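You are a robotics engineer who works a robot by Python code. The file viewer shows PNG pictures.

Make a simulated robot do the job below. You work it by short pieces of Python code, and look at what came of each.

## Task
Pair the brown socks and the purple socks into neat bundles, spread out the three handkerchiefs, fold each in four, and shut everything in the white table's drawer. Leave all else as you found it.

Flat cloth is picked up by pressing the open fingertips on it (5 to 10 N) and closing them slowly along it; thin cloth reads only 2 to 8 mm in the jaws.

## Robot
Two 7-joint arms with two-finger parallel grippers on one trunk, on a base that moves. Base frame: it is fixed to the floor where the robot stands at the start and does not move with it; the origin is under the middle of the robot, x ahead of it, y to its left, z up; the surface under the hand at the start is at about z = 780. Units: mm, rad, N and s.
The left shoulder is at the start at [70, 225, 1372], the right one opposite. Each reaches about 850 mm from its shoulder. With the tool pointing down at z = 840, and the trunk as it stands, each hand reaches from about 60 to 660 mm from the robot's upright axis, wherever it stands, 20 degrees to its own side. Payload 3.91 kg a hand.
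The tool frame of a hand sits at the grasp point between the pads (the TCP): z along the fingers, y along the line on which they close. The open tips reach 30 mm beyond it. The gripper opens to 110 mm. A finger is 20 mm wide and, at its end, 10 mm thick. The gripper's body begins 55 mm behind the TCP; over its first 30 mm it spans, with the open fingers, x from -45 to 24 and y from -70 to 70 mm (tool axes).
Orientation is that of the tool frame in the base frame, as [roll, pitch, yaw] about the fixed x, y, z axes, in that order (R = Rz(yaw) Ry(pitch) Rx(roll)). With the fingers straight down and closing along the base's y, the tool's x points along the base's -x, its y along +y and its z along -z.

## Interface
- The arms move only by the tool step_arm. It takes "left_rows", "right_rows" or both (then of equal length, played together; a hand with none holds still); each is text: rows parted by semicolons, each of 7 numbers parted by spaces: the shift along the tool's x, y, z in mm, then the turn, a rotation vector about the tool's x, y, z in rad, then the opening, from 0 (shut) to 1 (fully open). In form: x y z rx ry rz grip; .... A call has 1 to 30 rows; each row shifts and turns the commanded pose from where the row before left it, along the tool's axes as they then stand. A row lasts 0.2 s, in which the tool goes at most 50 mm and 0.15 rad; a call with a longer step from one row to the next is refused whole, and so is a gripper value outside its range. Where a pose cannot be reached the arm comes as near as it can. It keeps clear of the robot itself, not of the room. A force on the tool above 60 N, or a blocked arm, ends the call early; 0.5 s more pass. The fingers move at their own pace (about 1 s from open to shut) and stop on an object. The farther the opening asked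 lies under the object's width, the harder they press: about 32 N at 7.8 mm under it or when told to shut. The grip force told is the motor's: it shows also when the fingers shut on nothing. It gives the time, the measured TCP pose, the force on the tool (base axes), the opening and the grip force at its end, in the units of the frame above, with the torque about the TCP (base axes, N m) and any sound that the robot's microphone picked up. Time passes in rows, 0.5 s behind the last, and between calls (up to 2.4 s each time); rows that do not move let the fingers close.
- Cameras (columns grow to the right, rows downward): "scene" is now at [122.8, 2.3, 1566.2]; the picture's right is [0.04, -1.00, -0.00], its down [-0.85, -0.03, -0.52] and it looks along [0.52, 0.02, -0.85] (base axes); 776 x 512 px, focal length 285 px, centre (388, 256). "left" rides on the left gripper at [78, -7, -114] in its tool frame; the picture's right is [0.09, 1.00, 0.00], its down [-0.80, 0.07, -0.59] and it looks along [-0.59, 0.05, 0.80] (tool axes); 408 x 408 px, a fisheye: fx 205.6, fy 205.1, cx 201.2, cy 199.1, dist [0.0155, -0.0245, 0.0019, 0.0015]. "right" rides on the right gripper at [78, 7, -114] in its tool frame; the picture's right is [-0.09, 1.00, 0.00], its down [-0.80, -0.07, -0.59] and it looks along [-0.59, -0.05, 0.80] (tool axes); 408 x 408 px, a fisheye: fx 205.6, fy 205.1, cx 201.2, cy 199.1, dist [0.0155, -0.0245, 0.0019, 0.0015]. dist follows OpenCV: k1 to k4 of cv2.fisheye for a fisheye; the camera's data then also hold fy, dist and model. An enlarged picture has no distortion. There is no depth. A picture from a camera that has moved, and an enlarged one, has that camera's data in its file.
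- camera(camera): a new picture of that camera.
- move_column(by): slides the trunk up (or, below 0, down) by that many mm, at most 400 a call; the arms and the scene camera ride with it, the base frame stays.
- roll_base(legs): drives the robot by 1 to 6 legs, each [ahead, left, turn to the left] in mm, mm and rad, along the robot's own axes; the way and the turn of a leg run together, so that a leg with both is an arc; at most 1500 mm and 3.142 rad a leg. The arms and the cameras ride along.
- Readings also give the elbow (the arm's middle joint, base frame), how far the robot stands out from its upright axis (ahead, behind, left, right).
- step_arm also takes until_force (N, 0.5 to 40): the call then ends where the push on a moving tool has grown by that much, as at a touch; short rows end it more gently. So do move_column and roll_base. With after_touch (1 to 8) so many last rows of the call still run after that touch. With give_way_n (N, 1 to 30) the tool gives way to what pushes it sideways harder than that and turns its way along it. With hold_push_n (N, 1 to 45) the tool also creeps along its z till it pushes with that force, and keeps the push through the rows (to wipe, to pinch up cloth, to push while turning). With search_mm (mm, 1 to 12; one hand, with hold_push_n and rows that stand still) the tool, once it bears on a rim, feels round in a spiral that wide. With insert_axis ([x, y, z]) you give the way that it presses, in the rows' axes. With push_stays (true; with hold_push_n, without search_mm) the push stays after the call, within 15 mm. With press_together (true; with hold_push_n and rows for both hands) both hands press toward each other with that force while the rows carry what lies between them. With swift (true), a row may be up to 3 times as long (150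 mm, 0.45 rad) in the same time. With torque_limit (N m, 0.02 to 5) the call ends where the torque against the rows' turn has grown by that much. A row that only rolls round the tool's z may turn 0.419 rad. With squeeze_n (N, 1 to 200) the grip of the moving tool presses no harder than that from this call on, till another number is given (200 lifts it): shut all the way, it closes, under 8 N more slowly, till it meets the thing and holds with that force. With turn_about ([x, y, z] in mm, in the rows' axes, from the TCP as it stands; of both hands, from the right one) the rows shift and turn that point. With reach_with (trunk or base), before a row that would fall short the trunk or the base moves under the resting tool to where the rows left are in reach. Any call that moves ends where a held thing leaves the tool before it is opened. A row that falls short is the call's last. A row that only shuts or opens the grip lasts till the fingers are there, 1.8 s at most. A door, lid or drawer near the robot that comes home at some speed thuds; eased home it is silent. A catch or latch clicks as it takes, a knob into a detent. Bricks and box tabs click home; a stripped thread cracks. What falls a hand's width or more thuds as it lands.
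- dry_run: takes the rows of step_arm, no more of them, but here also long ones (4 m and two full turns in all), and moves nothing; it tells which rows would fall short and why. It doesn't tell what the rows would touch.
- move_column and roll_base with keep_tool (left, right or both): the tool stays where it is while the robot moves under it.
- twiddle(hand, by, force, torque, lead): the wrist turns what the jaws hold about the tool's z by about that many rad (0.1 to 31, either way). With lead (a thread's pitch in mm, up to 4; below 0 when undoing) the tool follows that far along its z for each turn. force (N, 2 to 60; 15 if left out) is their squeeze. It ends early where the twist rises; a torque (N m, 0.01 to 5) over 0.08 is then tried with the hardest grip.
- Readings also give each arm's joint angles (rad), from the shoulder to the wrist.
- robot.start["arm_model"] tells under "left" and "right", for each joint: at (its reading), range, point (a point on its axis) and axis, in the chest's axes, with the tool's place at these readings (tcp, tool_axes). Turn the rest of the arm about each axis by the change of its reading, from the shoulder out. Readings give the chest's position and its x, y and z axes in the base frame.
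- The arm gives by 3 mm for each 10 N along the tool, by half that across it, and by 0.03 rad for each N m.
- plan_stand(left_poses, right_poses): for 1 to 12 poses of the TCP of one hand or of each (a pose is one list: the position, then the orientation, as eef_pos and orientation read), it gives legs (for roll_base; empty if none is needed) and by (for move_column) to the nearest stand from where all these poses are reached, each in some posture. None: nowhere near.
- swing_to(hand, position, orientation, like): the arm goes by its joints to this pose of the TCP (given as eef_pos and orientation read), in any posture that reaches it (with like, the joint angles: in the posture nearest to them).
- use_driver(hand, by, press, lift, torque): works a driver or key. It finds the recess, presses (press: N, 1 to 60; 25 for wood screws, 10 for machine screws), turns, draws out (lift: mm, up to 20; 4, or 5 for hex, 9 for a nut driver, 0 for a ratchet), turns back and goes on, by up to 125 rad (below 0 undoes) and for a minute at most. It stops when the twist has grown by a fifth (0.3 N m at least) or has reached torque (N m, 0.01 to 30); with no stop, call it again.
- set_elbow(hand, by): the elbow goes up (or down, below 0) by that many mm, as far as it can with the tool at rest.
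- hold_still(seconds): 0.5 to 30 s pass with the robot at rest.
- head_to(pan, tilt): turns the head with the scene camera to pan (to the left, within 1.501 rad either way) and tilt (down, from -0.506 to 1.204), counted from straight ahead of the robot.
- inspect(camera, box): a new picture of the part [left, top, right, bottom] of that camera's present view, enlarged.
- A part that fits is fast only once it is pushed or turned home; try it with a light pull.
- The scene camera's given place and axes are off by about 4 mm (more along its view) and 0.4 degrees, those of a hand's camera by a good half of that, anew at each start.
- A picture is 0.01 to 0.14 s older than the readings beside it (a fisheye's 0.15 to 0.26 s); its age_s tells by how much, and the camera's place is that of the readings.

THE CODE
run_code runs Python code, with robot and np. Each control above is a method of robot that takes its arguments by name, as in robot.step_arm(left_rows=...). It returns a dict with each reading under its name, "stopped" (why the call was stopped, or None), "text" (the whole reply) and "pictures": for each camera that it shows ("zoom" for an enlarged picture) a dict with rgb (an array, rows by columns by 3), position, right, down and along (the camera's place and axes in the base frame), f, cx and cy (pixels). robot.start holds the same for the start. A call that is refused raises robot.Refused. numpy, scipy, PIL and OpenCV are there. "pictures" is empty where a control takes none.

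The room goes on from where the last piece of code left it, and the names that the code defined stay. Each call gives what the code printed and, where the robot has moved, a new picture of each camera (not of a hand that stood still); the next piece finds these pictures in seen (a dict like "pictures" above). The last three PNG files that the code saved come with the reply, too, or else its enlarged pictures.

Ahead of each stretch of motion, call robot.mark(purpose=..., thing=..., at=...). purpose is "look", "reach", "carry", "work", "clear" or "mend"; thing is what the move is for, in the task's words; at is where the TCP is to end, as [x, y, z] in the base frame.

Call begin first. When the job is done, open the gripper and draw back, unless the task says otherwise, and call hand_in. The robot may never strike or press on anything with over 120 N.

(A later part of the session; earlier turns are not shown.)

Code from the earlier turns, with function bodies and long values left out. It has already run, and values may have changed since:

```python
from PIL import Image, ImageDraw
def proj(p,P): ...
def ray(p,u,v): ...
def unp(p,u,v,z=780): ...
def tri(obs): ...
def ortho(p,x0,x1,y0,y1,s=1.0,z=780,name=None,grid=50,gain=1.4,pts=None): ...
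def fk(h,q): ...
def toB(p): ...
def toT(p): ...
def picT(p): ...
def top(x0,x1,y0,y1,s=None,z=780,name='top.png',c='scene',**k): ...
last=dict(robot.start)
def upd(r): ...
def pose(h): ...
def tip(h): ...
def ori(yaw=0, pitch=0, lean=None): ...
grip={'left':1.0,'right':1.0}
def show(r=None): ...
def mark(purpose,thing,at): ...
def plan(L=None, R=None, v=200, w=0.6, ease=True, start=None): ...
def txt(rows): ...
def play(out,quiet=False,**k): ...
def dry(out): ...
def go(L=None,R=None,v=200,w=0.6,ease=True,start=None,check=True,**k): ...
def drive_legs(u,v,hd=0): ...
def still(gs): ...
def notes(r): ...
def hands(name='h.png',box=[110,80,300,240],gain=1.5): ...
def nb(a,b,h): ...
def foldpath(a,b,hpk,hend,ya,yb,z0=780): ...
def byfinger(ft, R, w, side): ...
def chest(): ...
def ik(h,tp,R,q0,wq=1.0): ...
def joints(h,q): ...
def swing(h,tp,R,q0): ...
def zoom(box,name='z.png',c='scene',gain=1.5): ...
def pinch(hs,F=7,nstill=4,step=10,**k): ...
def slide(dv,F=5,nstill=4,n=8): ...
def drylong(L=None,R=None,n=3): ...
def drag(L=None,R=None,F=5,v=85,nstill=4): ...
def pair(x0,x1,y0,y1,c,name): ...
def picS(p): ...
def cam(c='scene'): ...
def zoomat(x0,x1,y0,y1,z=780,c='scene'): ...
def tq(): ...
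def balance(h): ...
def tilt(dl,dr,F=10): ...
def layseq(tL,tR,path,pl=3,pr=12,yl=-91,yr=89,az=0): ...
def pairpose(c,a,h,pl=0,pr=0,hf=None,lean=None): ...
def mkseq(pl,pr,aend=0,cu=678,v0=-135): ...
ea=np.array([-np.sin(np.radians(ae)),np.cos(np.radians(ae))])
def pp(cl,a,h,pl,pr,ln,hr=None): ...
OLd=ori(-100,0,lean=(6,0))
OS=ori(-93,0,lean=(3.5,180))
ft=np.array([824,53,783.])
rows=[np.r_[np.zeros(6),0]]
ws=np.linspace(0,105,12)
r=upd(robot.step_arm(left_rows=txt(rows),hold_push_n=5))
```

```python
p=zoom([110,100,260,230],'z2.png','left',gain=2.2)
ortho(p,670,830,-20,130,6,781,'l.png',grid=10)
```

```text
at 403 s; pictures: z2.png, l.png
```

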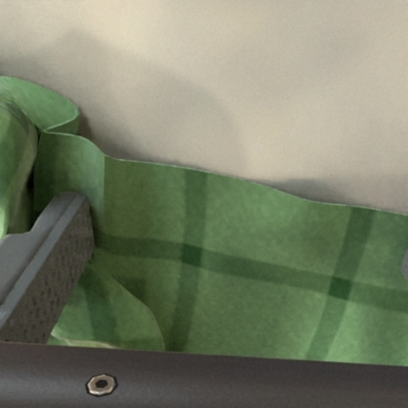

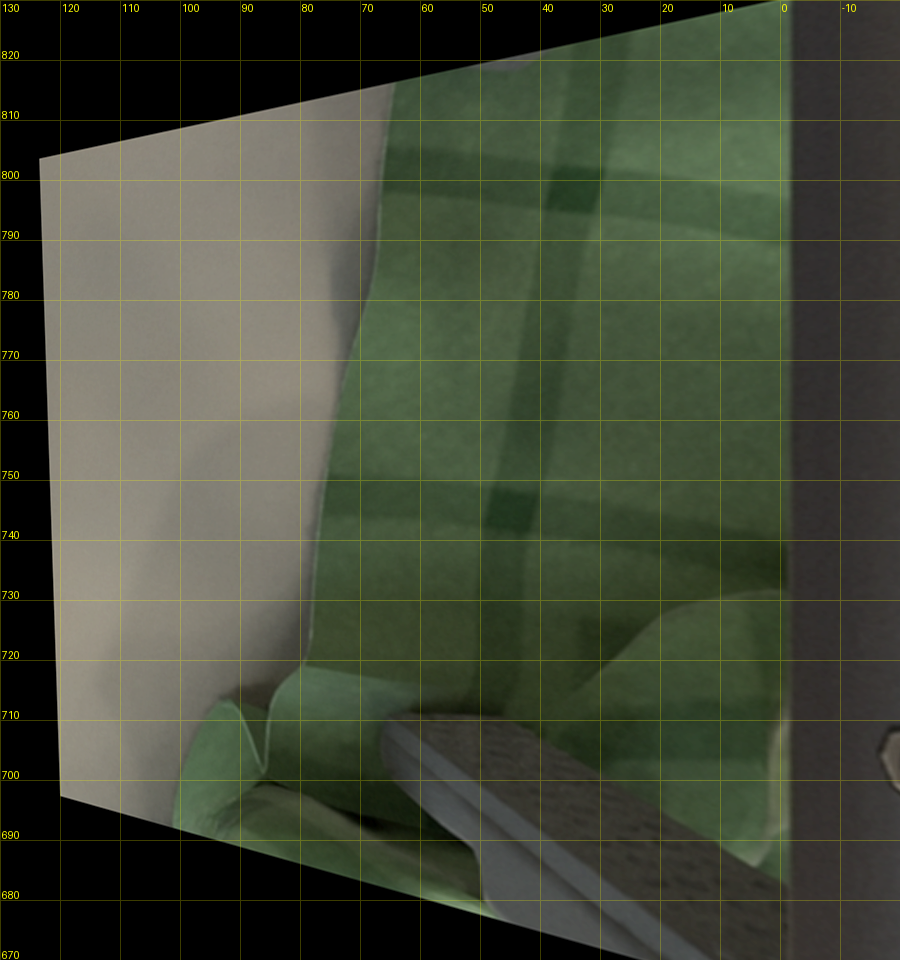

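```python
OP=ori(-96,0,lean=(0.7,180))
mark('mend','green handkerchief',(742,61,780))
go(L=[((765,57,791),OS,100),((748,60,790),OP,45),((742,61,786),OP,32),((742,61,785),OP,32)],v=[30,35,30,5])
pinch(['left'],8,nstill=4,step=9)
print(tip('left'),tip('right'),last['left_grip_width'],last['right_grip_width'])
hands()
```

```text
[743.1  61.  782.2] [ 647.3 -139.7  812.1] 6.8 1.9
at 412 s; pictures: scene, left, h.png
```

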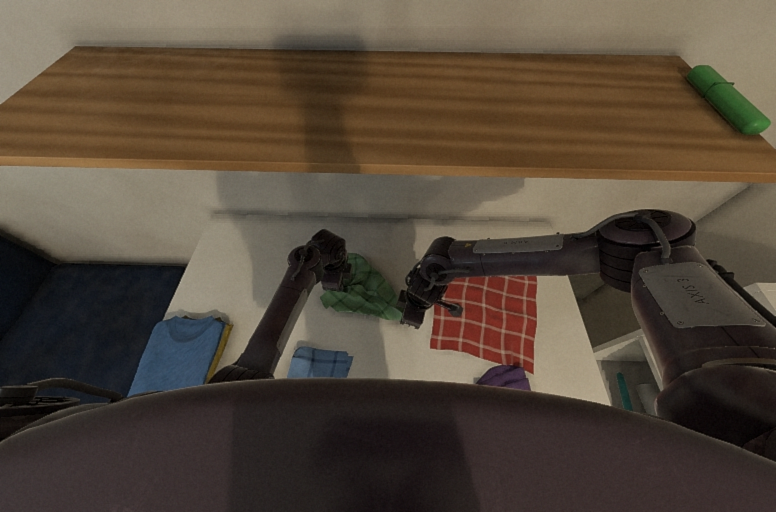

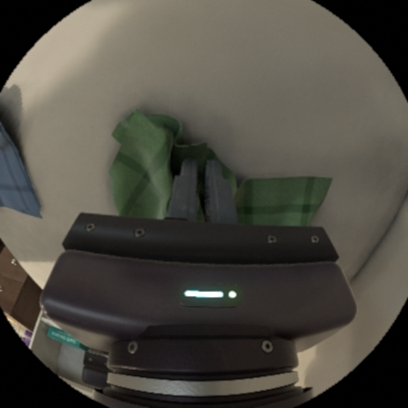

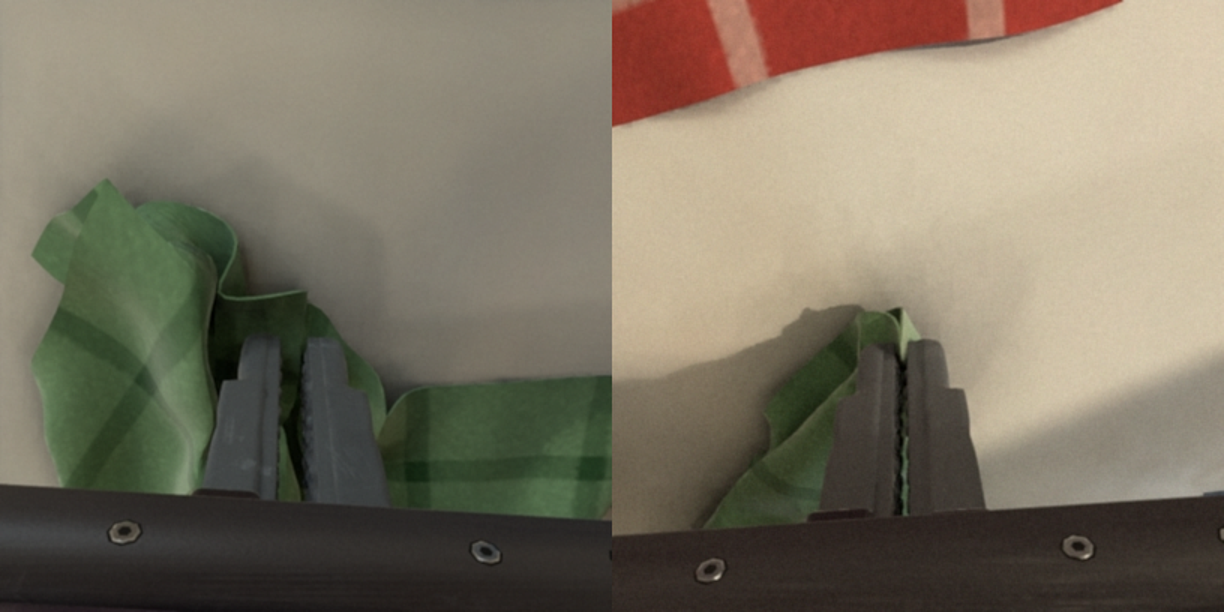

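```python
print(last['text'])
zoom([160,130,250,220],'z2.png','left',gain=2.8)
Image.open('z2.png').resize((900,900),Image.LANCZOS).save('z2.png')
top(620,900,-160,160,name='top.png',grid=50)
```

```text
t: 411.8
left_eef_pos: [732.8, 139.7, 812.2]
left_orientation: [-3.128, -0.002, 1.579]
left_contact_force: [-0.2, 1.2, 8.2]
left_mean force: [0.18, 0.99, 7.65]
left_wrist_torque: [-0.17, 0.34, 0.03]
left_grip_width: 6.8
left_finger_force: 9.3
left_joint angles: [0.195, 0.033, -0.148, 1.225, -0.393, -1.414, -1.138]
left_elbow: [387.0, 176.0, 1080.0]
right_eef_pos: [658.1, -74.2, 841.8]
right_orientation: [3.136, 0.141, -1.705]
right_contact_force: [0.8, 1.4, 1.6]
right_mean force: [0.66, 1.45, 1.59]
right_wrist_torque: [-0.13, 0.08, -0.05]
right_grip_width: 1.9
right_finger_force: 31.7
right_joint angles: [1.189, 0.382, -2.0, 1.541, -0.838, -0.304, 1.326]
right_elbow: [626.0, -354.0, 1257.0]
left joints allow a turn about the tool's z of: [4.014, -2.094]
trunk travel left (down, up): [-866.0, 74.0]
robot x, y, heading: [265.2, -68.2, 0.099]
stands out: [550.0, 260.0, 290.0, 400.0]
chest position: [267.9, -69.7, 1370.7]
chest axes: [[0.9948, 0.102, -0.0029], [-0.102, 0.9948, 0.0001], [0.0029, 0.0002, 1.0]]
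head pan, tilt: [0.04, 1.023]
at 412 s; pictures: z2.png, top.png
```

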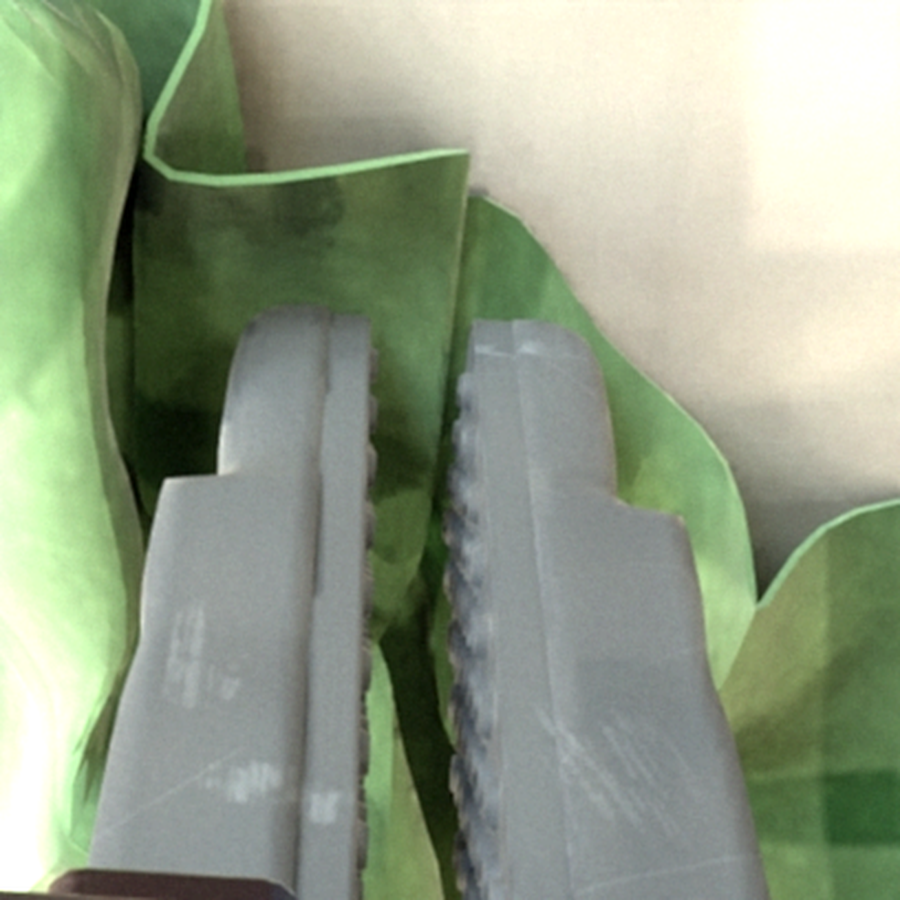

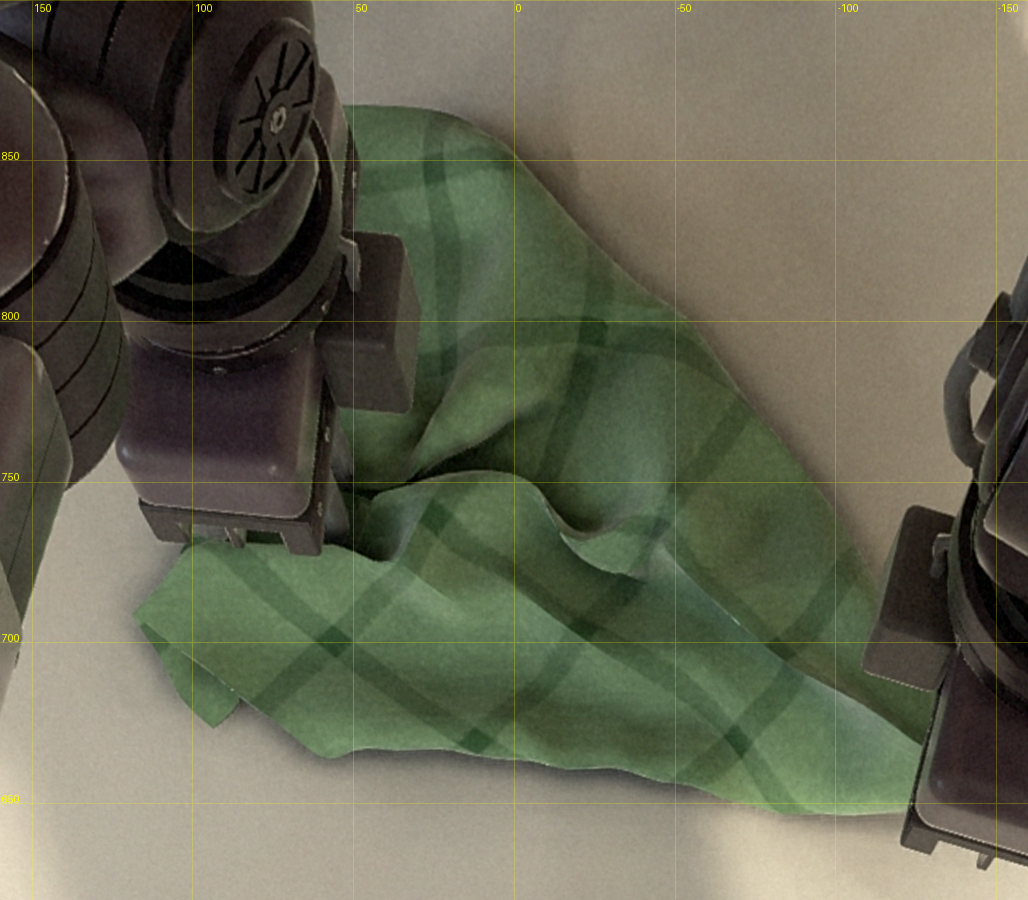

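```python
r=robot.hold_still(seconds=0.5);upd(r);print(last['left_grip_width'],last['left_finger_force'],last['left_mean force'],tip('left'))
zoom([150,110,270,230],'z2.png','left',gain=2.5)
```

```text
6.8 8.9 [-0.22, 1.16, 8.25] [743.1  61.  782.2]
at 412 s; pictures: scene, z2.png
```

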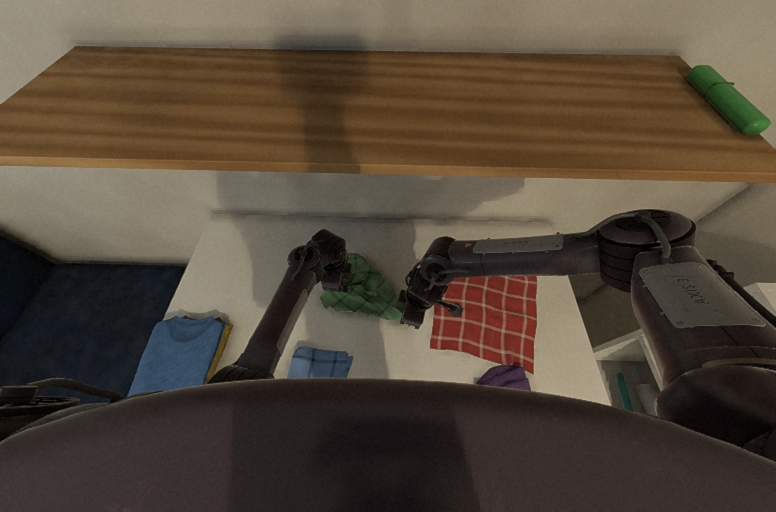

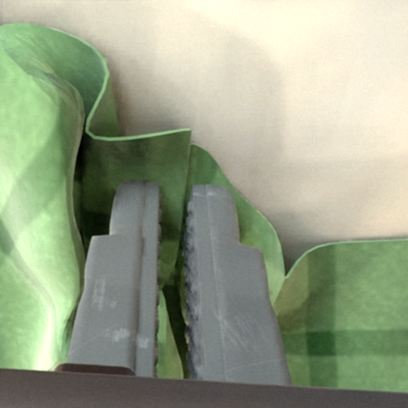

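```python
mark('mend','green handkerchief',(743,61,781))
r=upd(robot.step_arm(left_rows=still(list(np.array([16,28,40,52,64,72,72])/110)),hold_push_n=6));notes(r);grip['left']=72/110
print(last['left_grip_width'],tip('left'))
p=zoom([110,100,290,230],'z2.png','left',gain=2.2)
ortho(p,670,830,-20,130,6,781,'l.png',grid=10)
```

```text
71.6 [742.4  60.9 781.4]
at 415 s; pictures: scene, left, z2.png, l.png
```

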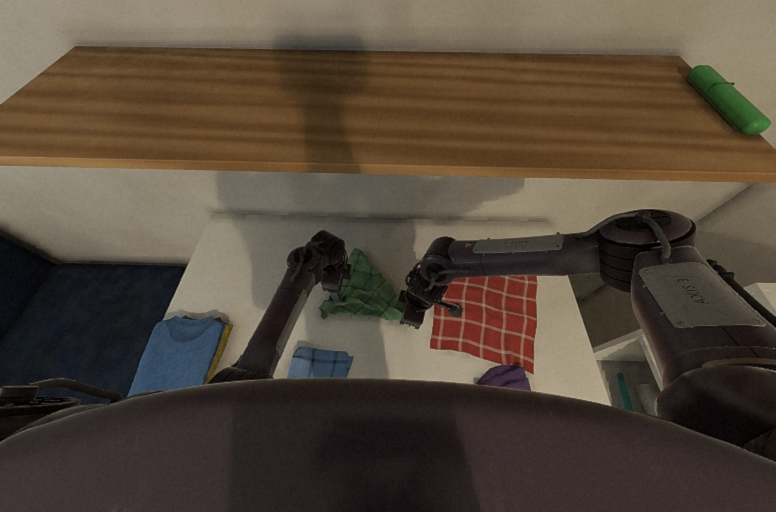

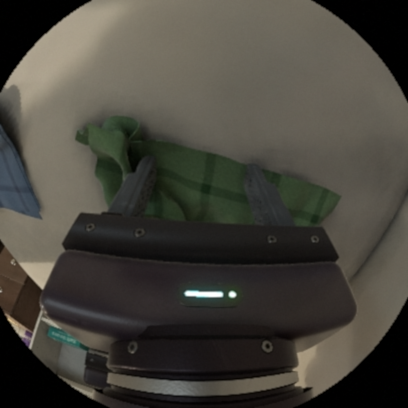

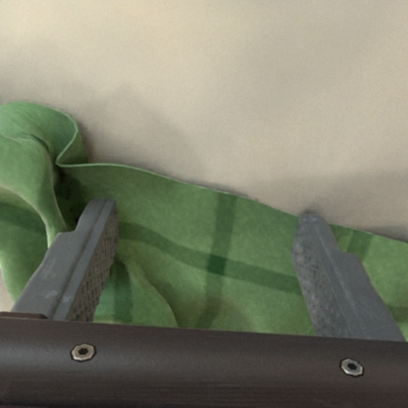

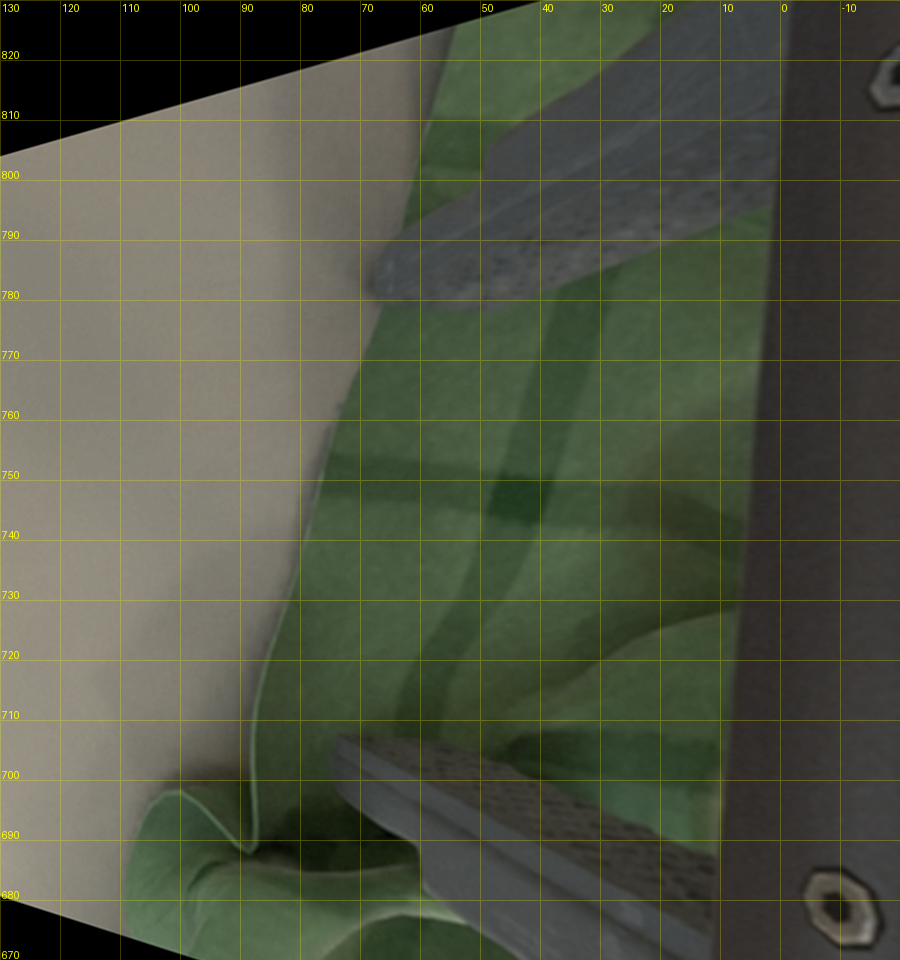

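```python
OP=ori(-104,0,lean=(0.5,180))
go(L=[((742.4,61,787),None,72),((742,62,787),OP,36),((742,62,784.5),OP,36)],v=[25,2,8],w=0.3)
print(last['left_grip_width'],tip('left'))
pinch(['left'],8,nstill=4,step=8)
print(tip('left'),tip('right'),last['left_grip_width'],last['left_finger_force'],last['right_grip_width'])
hands()
```

```text
35.6 [741.3  62.4 782.1]
[743.5  61.7 781.3] [ 647.5 -139.9  812. ] 1.9 32.1 1.9
at 420 s; pictures: scene, left, h.png
```

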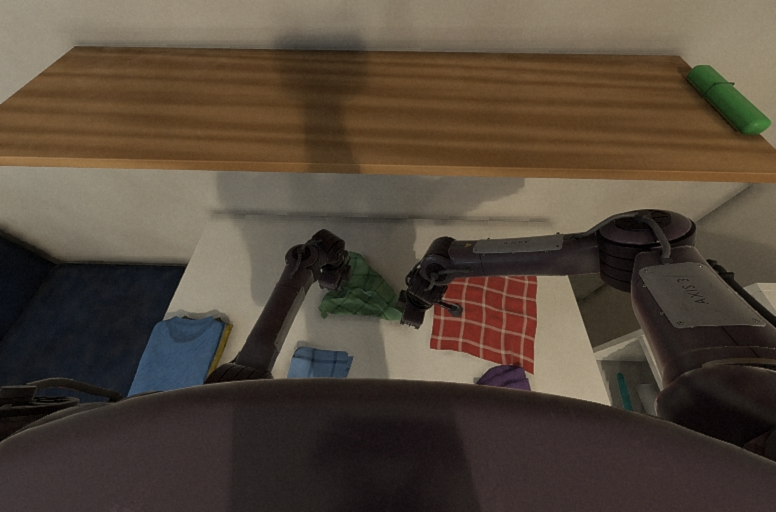

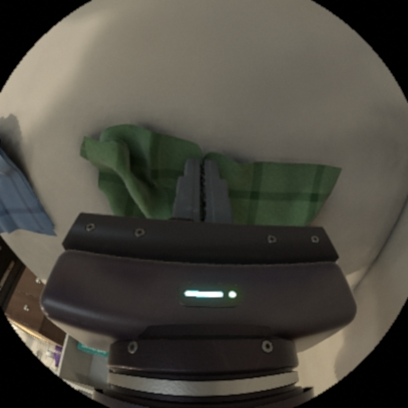

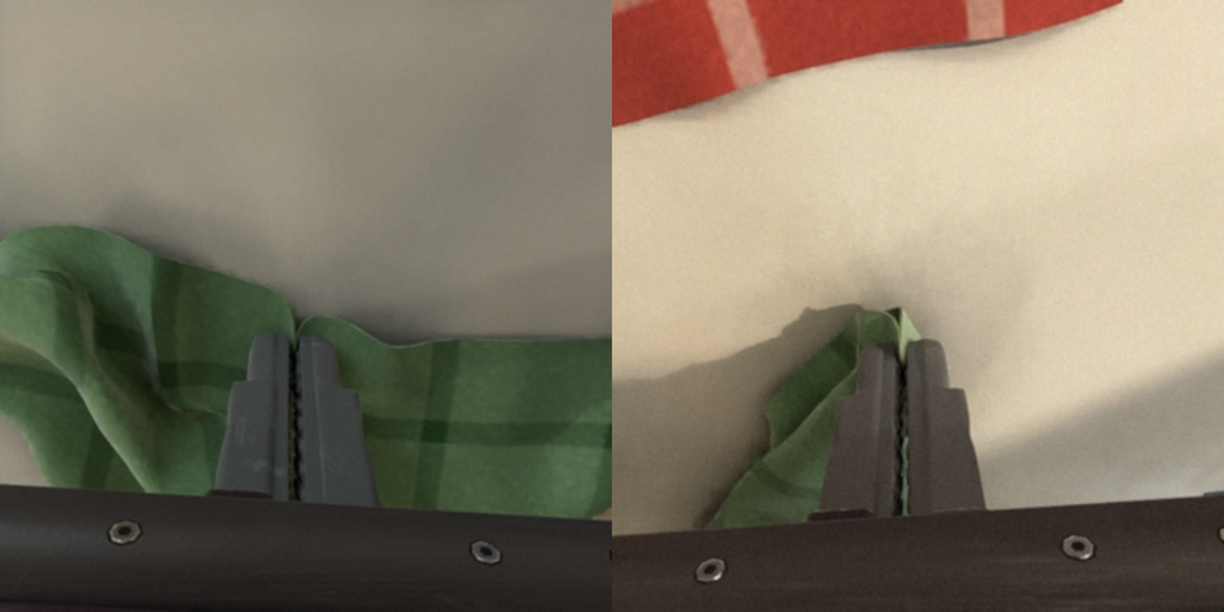

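```python
half=130.0
seq=[pairpose((698,-42),62,70,0,6,hf=122),pairpose((695,-60),50,140,-5,7,hf=128),pairpose((690,-95),36,178,-9,8),pairpose((685,-158),12,168,-14,8)]
t=dry(plan([s[0] for s in seq],[s[1] for s in seq],v=150,w=0.55))
if 'every row' in t:
    mark('work','green handkerchief',seq[2][0][0])
    go([s[0] for s in seq[:3]],[s[1] for s in seq[:3]],v=150,w=0.55)
    print(tip('left'),tip('right'),last['left_grip_width'],last['right_grip_width'],toT(last['right_elbow']))
    zoom([290,200,490,380],'z.png',gain=1.6)
    hands(box=[60,20,340,300])
```

```text
dry(13): every row is in reach
[792.6 -18.4 953.7] [ 584.7 -172.2  958.4] 1.9 1.9 [ 575.6 -476.  1308. ]
at 424 s; pictures: scene, right, left, z.png, h.png
```

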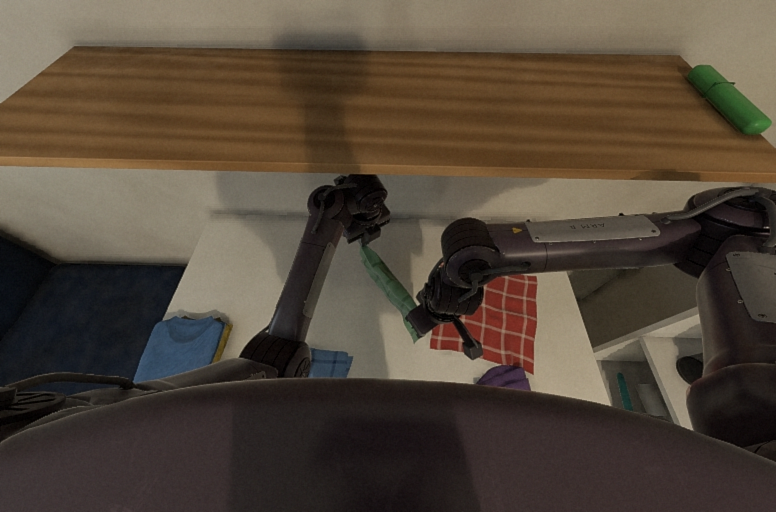

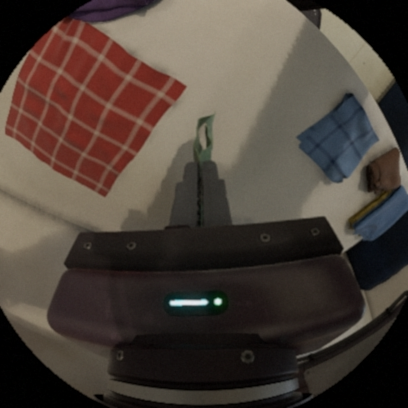

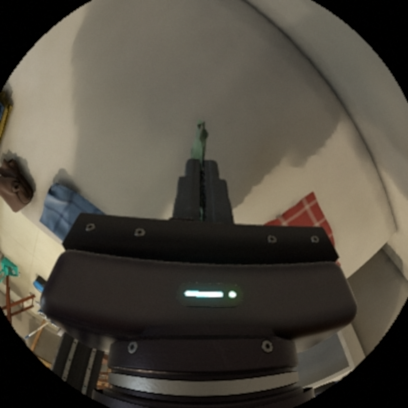

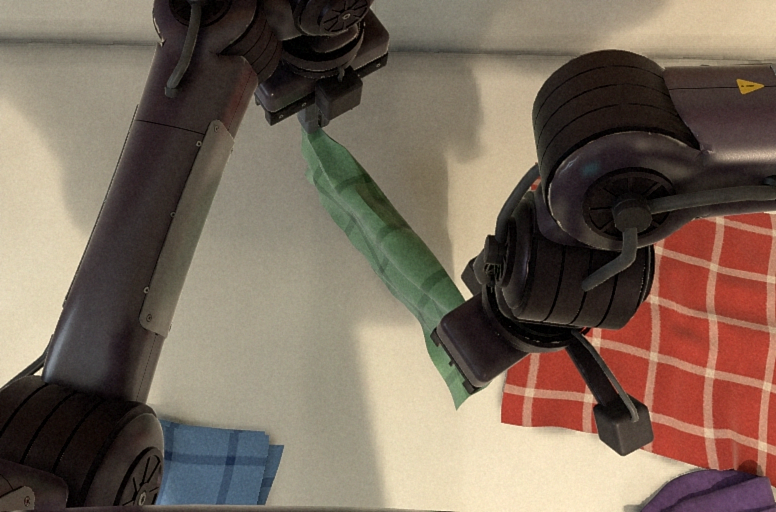

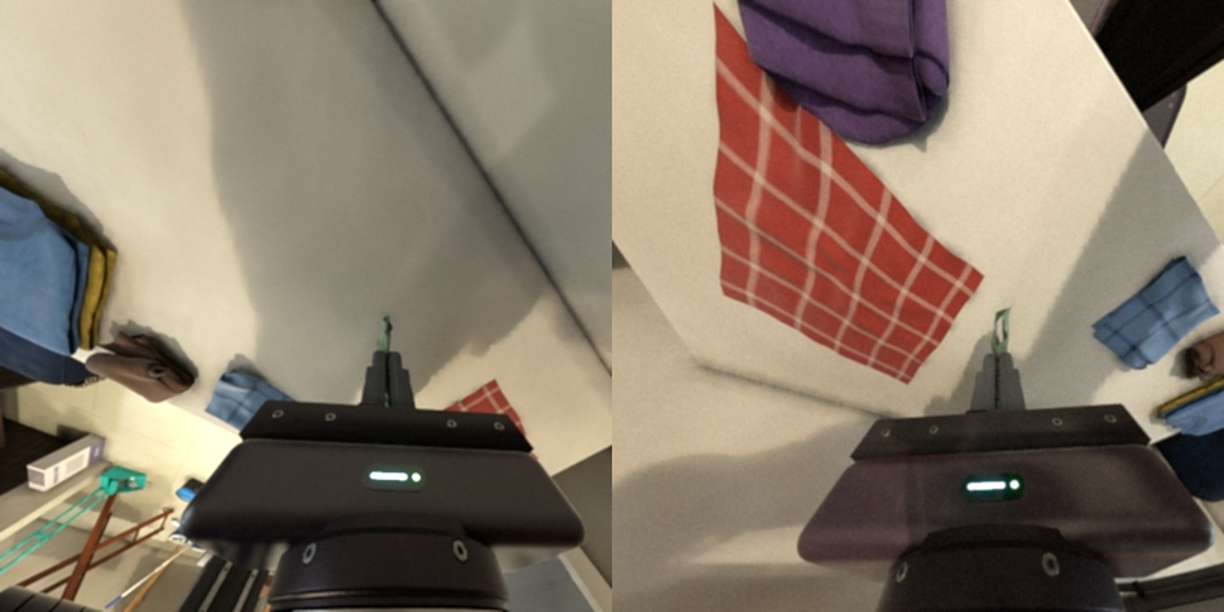

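```python
half=131.5
seq=mkseq(-14,8,12,685,-158)
t=dry(plan([s[0] for s in seq[4:]],[s[1] for s in seq[4:]],v=150,w=0.55))
if 'every row' in t:
    mark('work','green handkerchief',seq[-1][0][0])
    go([s[0] for s in seq[4:]],[s[1] for s in seq[4:]],v=[120,110,150,150,150],w=0.5)
    print(tip('left'),tip('right'),last['left_grip_width'],last['right_grip_width'])
    hands(box=[40,40,360,300]);zoom([290,200,490,380],'z.png',gain=1.6)
```

```text
dry(13): every row is in reach
[782.5  20.2 787.8] [525.5 -33.1 787.8] 1.9 1.9
at 428 s; pictures: scene, right, left, h.png, z.png
```

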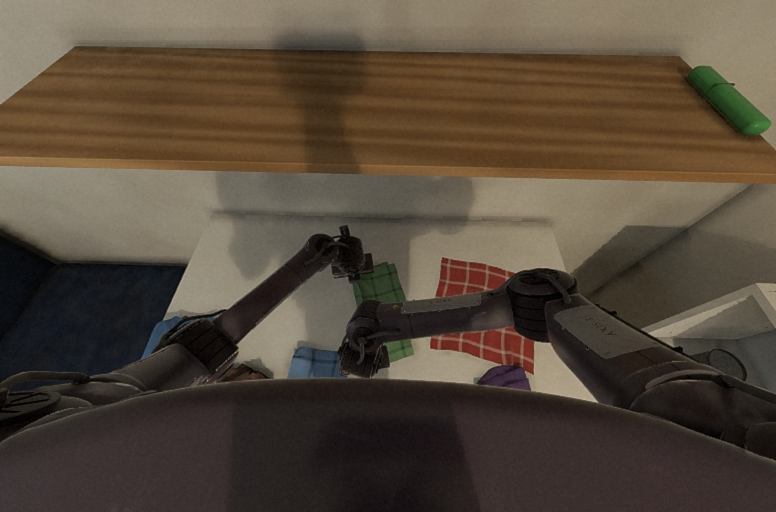

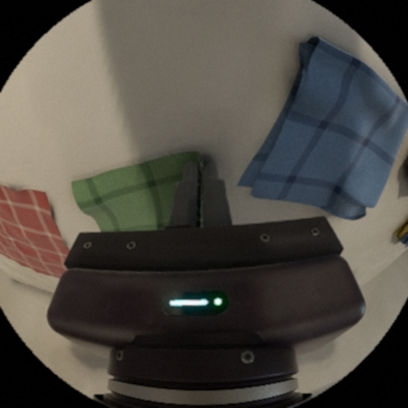

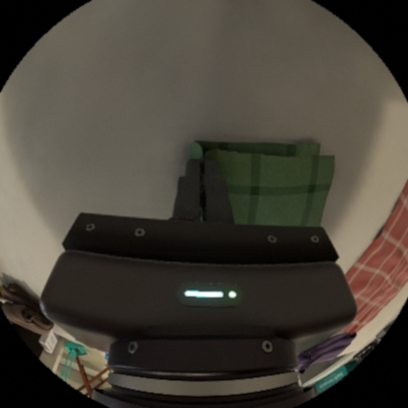

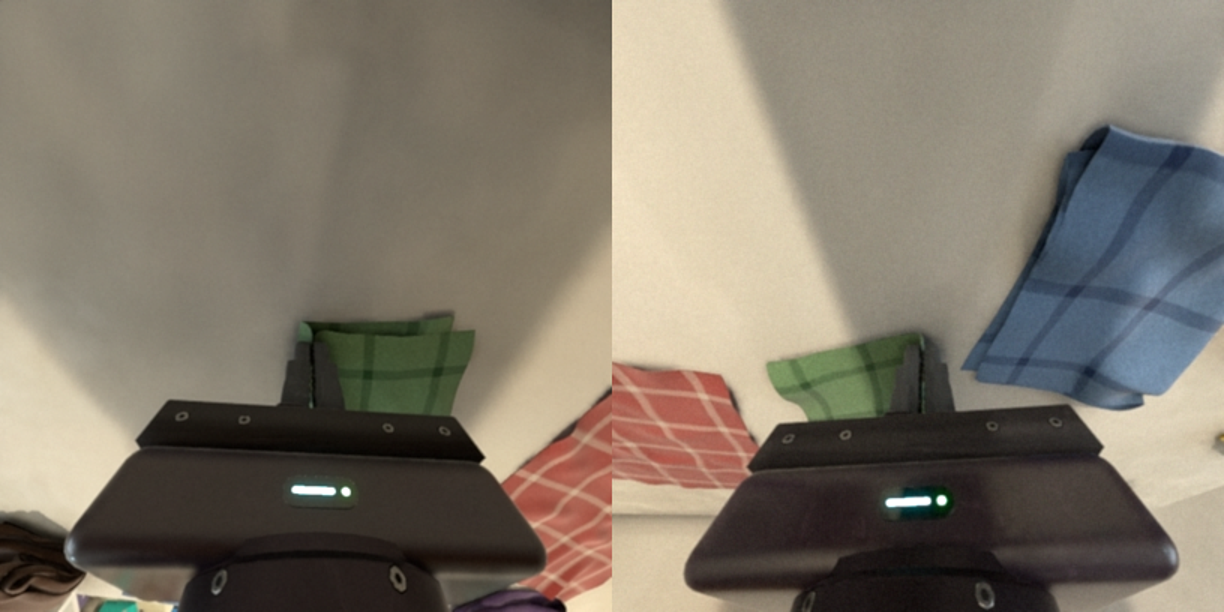

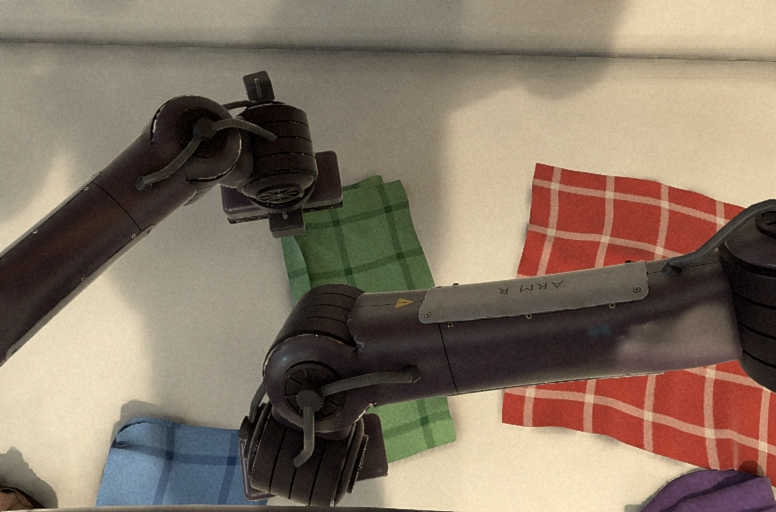

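```python
tL=tip('left');tR=tip('right');e3=np.r_[ea,0]
RL=pose('left')[1];RR=pose('right')[1]
Lw=[(tL+e3*10+[0,0,1],RL,25),(tL+e3*32+[0,0,5],RL,25),(tL+e3*42+[-5,0,45],ori(-160,-10),35),((705,70,850),ori(-115,0),60),((650,45,835),ori(-78,3),76)]
Rw=[(tR+e3*10+[0,0,2],RR,25),(tR+e3*28+[0,0,9],RR,25),(tR+e3*30+[0,0,50],ori(16,8),35),((580,-110,860),ori(55,10),60),((690,-165,835),ori(102,12),76)]
vv=[25,90,150,200,200]
t=dry(plan(Lw,Rw,v=vv,w=0.7))
if 'every row' in t:
    mark('clear','green handkerchief',Lw[2][0])
    go(Lw[:3],Rw[:3],v=vv[:3],w=0.7)
    mark('reach','green handkerchief',(657,-9,782))
    go(Lw[3:],Rw[3:],v=vv[3:],w=0.7)
    top(480,900,-300,150,name='top.png',grid=50)
    hands(box=[40,40,360,300])
```

```text
dry(18): every row is in reach
at 434 s; pictures: scene, right, left, top.png, h.png
```

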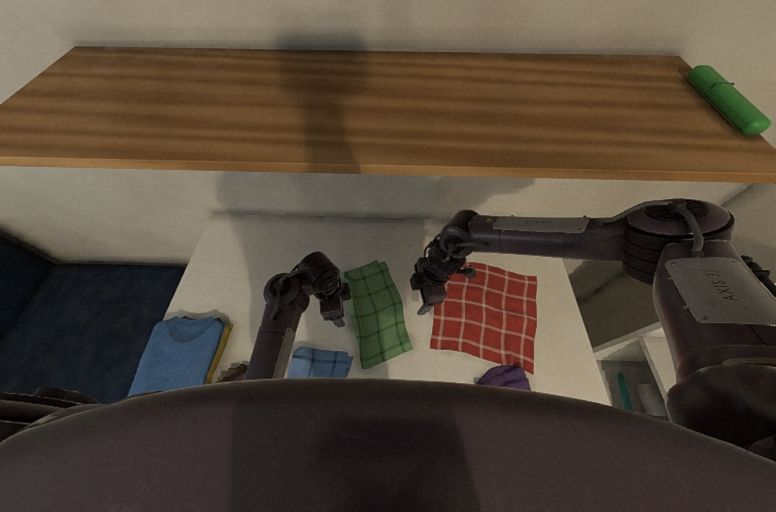

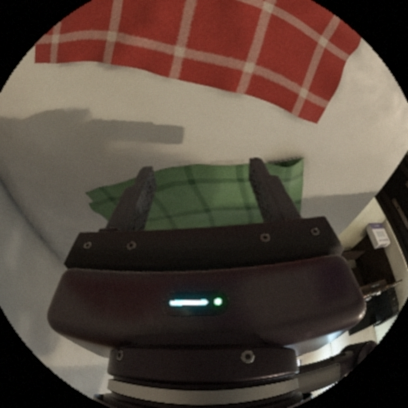

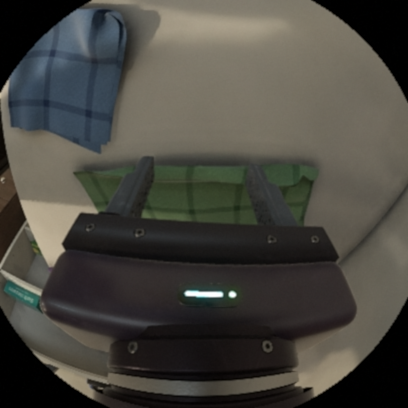

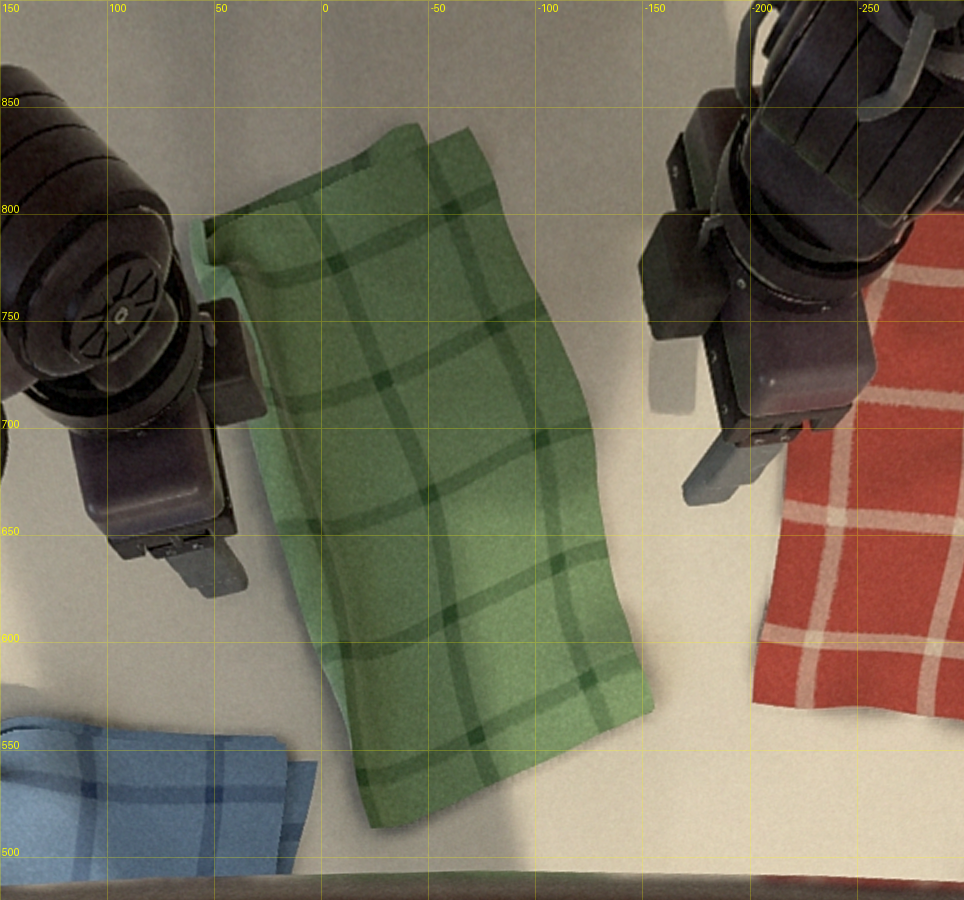

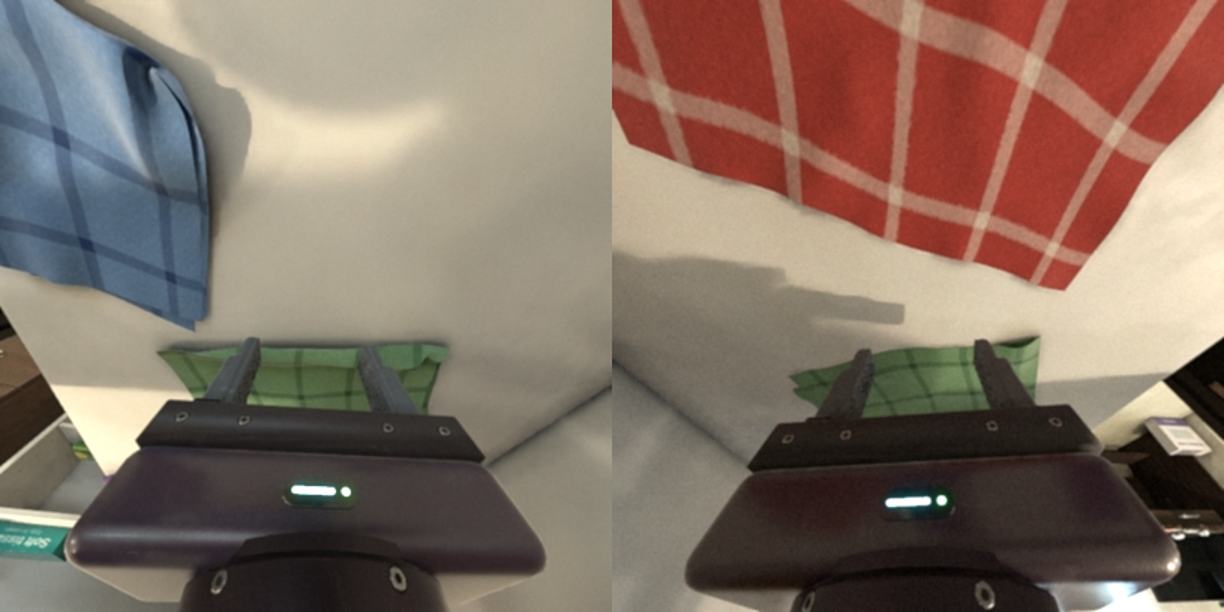

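```python
pL=np.array([657,3,780.]);pR=np.array([696,-98,780.])
OL=ori(-71,5,lean=(0.8,199));OR=ori(109,12,lean=(0.8,199))
cL=np.array([666,-14,780.]);cR=np.array([666,-123,780.])
path=[(-45,-12,150,8),(-65,-15,112,12),(-115,-15,92,14),(-170,-15,52,14),(-217,-15,12,12)]
Ls,Rs=layseq(cL,cR,path,pl=5,yl=-90,yr=90)
t=drylong([(pL+[0,0,9],OL),(pL+[-10,0,80],ori(-75,5,lean=(3,0)))]+Ls,[(pR+[0,0,9],OR),(pR+[-15,-2,80],ori(105,12,lean=(3,0)))]+Rs)
if 'every row' in t:
    mark('reach','green handkerchief',(657,3,782))
    go(L=[(pL+[-2,8,26],OL,76),(pL+[0,0,8],OL,76)],R=[(pR+[2,-10,26],OR,76),(pR+[0,0,8],OR,76)],v=[140,70])
    print(tip('left'),tip('right'))
    hands(box=[80,80,330,260])
```

```text
drylong: every row is in reach
[656.3   3.  788.4] [695.8 -97.5 788.2]
at 436 s; pictures: scene, right, left, h.png
```

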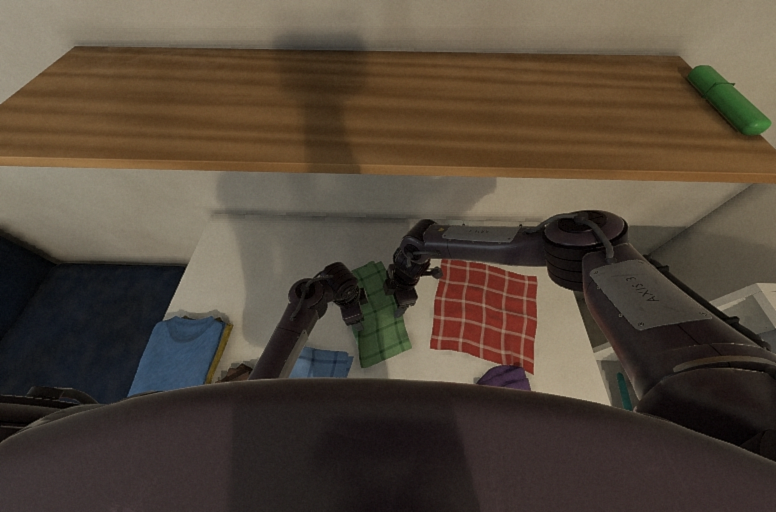

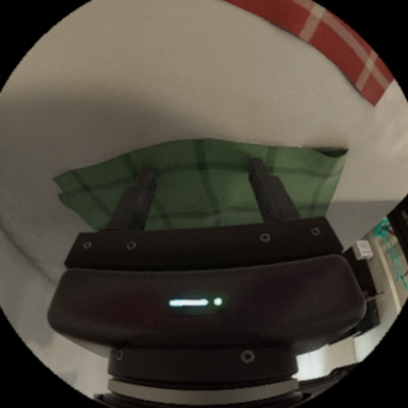

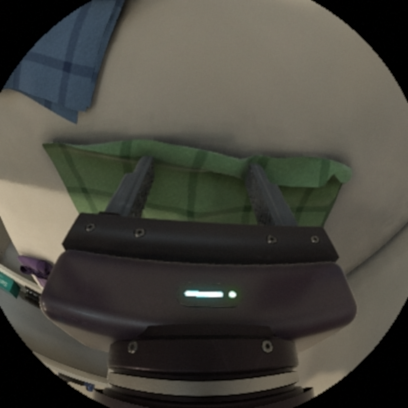

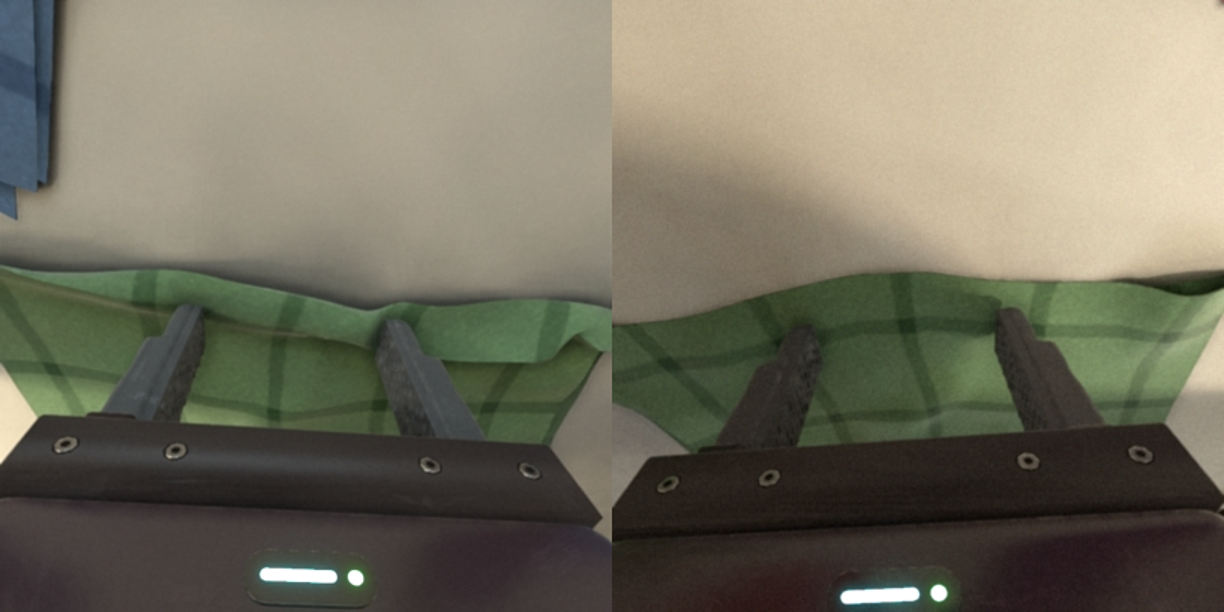

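```python
mark('work','green handkerchief',(657,3,780))
pinch(['left','right'],11,nstill=4,step=9)
print(tip('left'),tip('right'),last['left_grip_width'],last['right_grip_width'],last['left_finger_force'],last['right_finger_force'])
hands()
zoom([320,240,460,380],'z.png',gain=1.6)
```

```text
[658.1   1.  782.2] [696.5 -94.2 783.2] 6.8 2.5 8.9 32.2
at 447 s; pictures: scene, right, left, h.png, z.png
```

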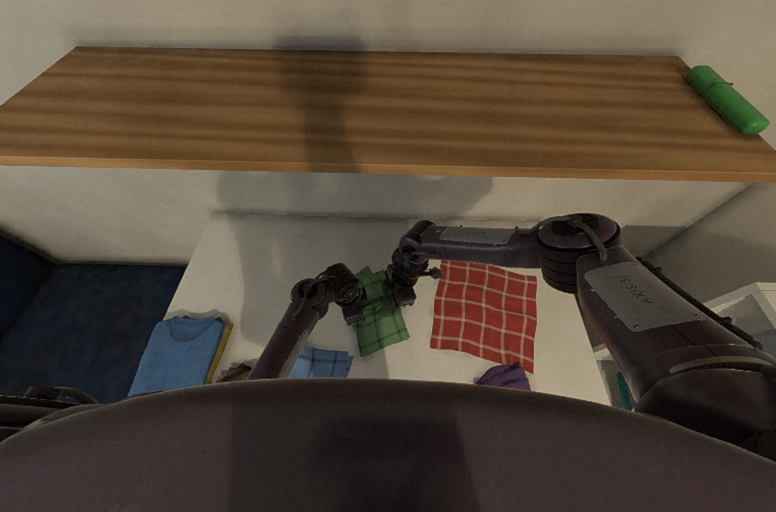

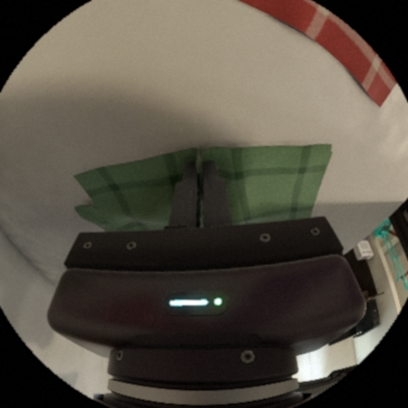

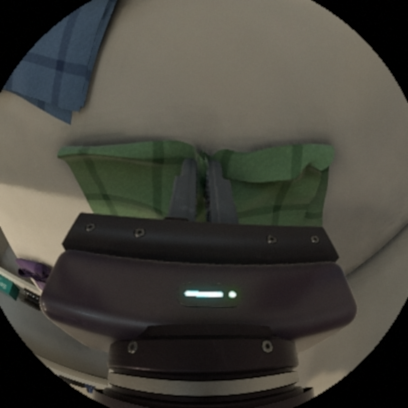

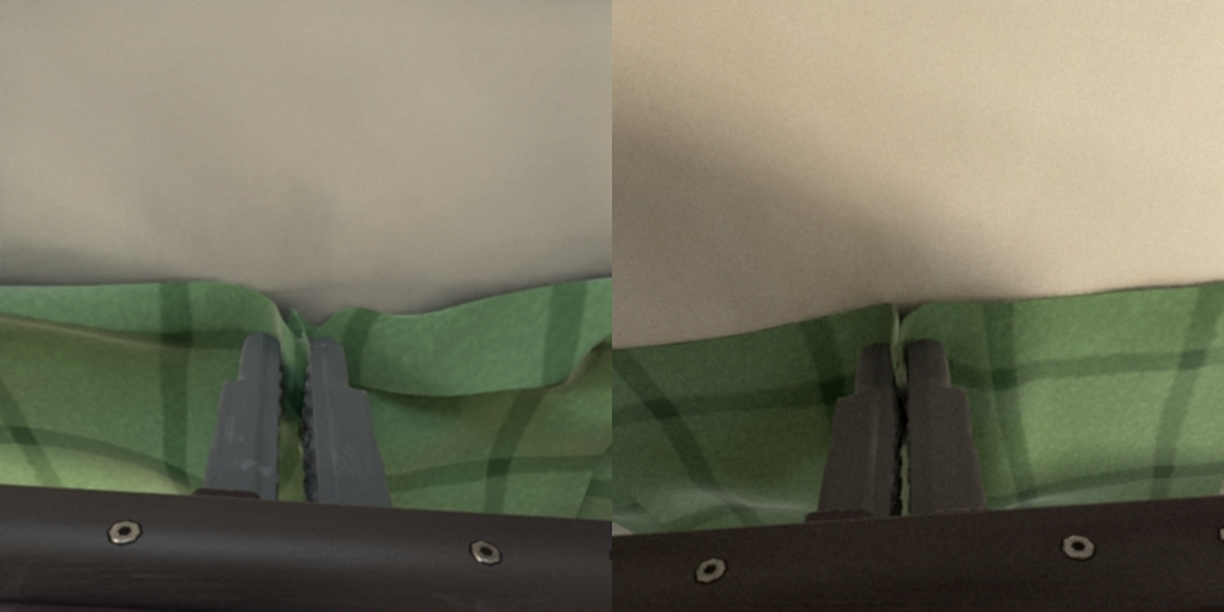

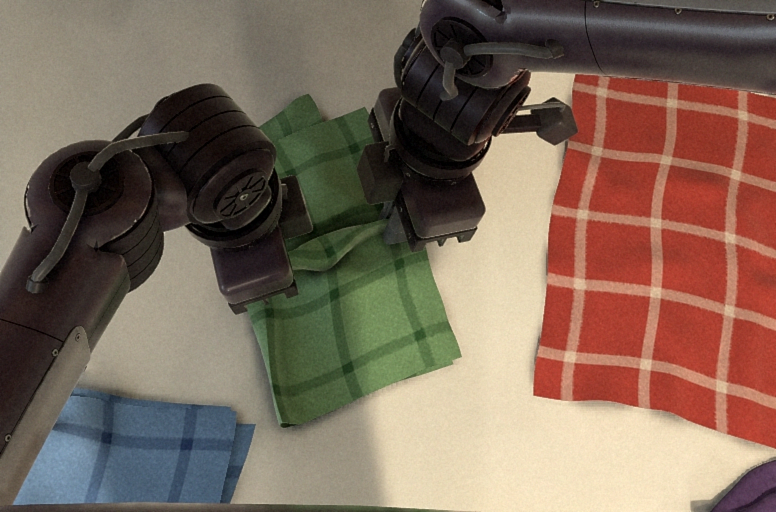

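```python
mark('mend','green handkerchief',(696,-95,782))
gs=list(np.array([14,26,38,50,62,72,76,76])/110)
r=upd(robot.step_arm(right_rows=still(gs),left_rows=still([0]*len(gs)),hold_push_n=6));notes(r);grip['right']=76/110
print(tip('left'),tip('right'),last['left_grip_width'],last['right_grip_width'],last['left_finger_force'])
hands(box=[50,80,350,260])
zoom([320,240,460,380],'z.png',gain=1.6)
```

```text
[657.6   1.4 782.2] [696.  -95.4 783.5] 5.0 75.6 4.2
at 456 s; pictures: scene, right, h.png, z.png
```

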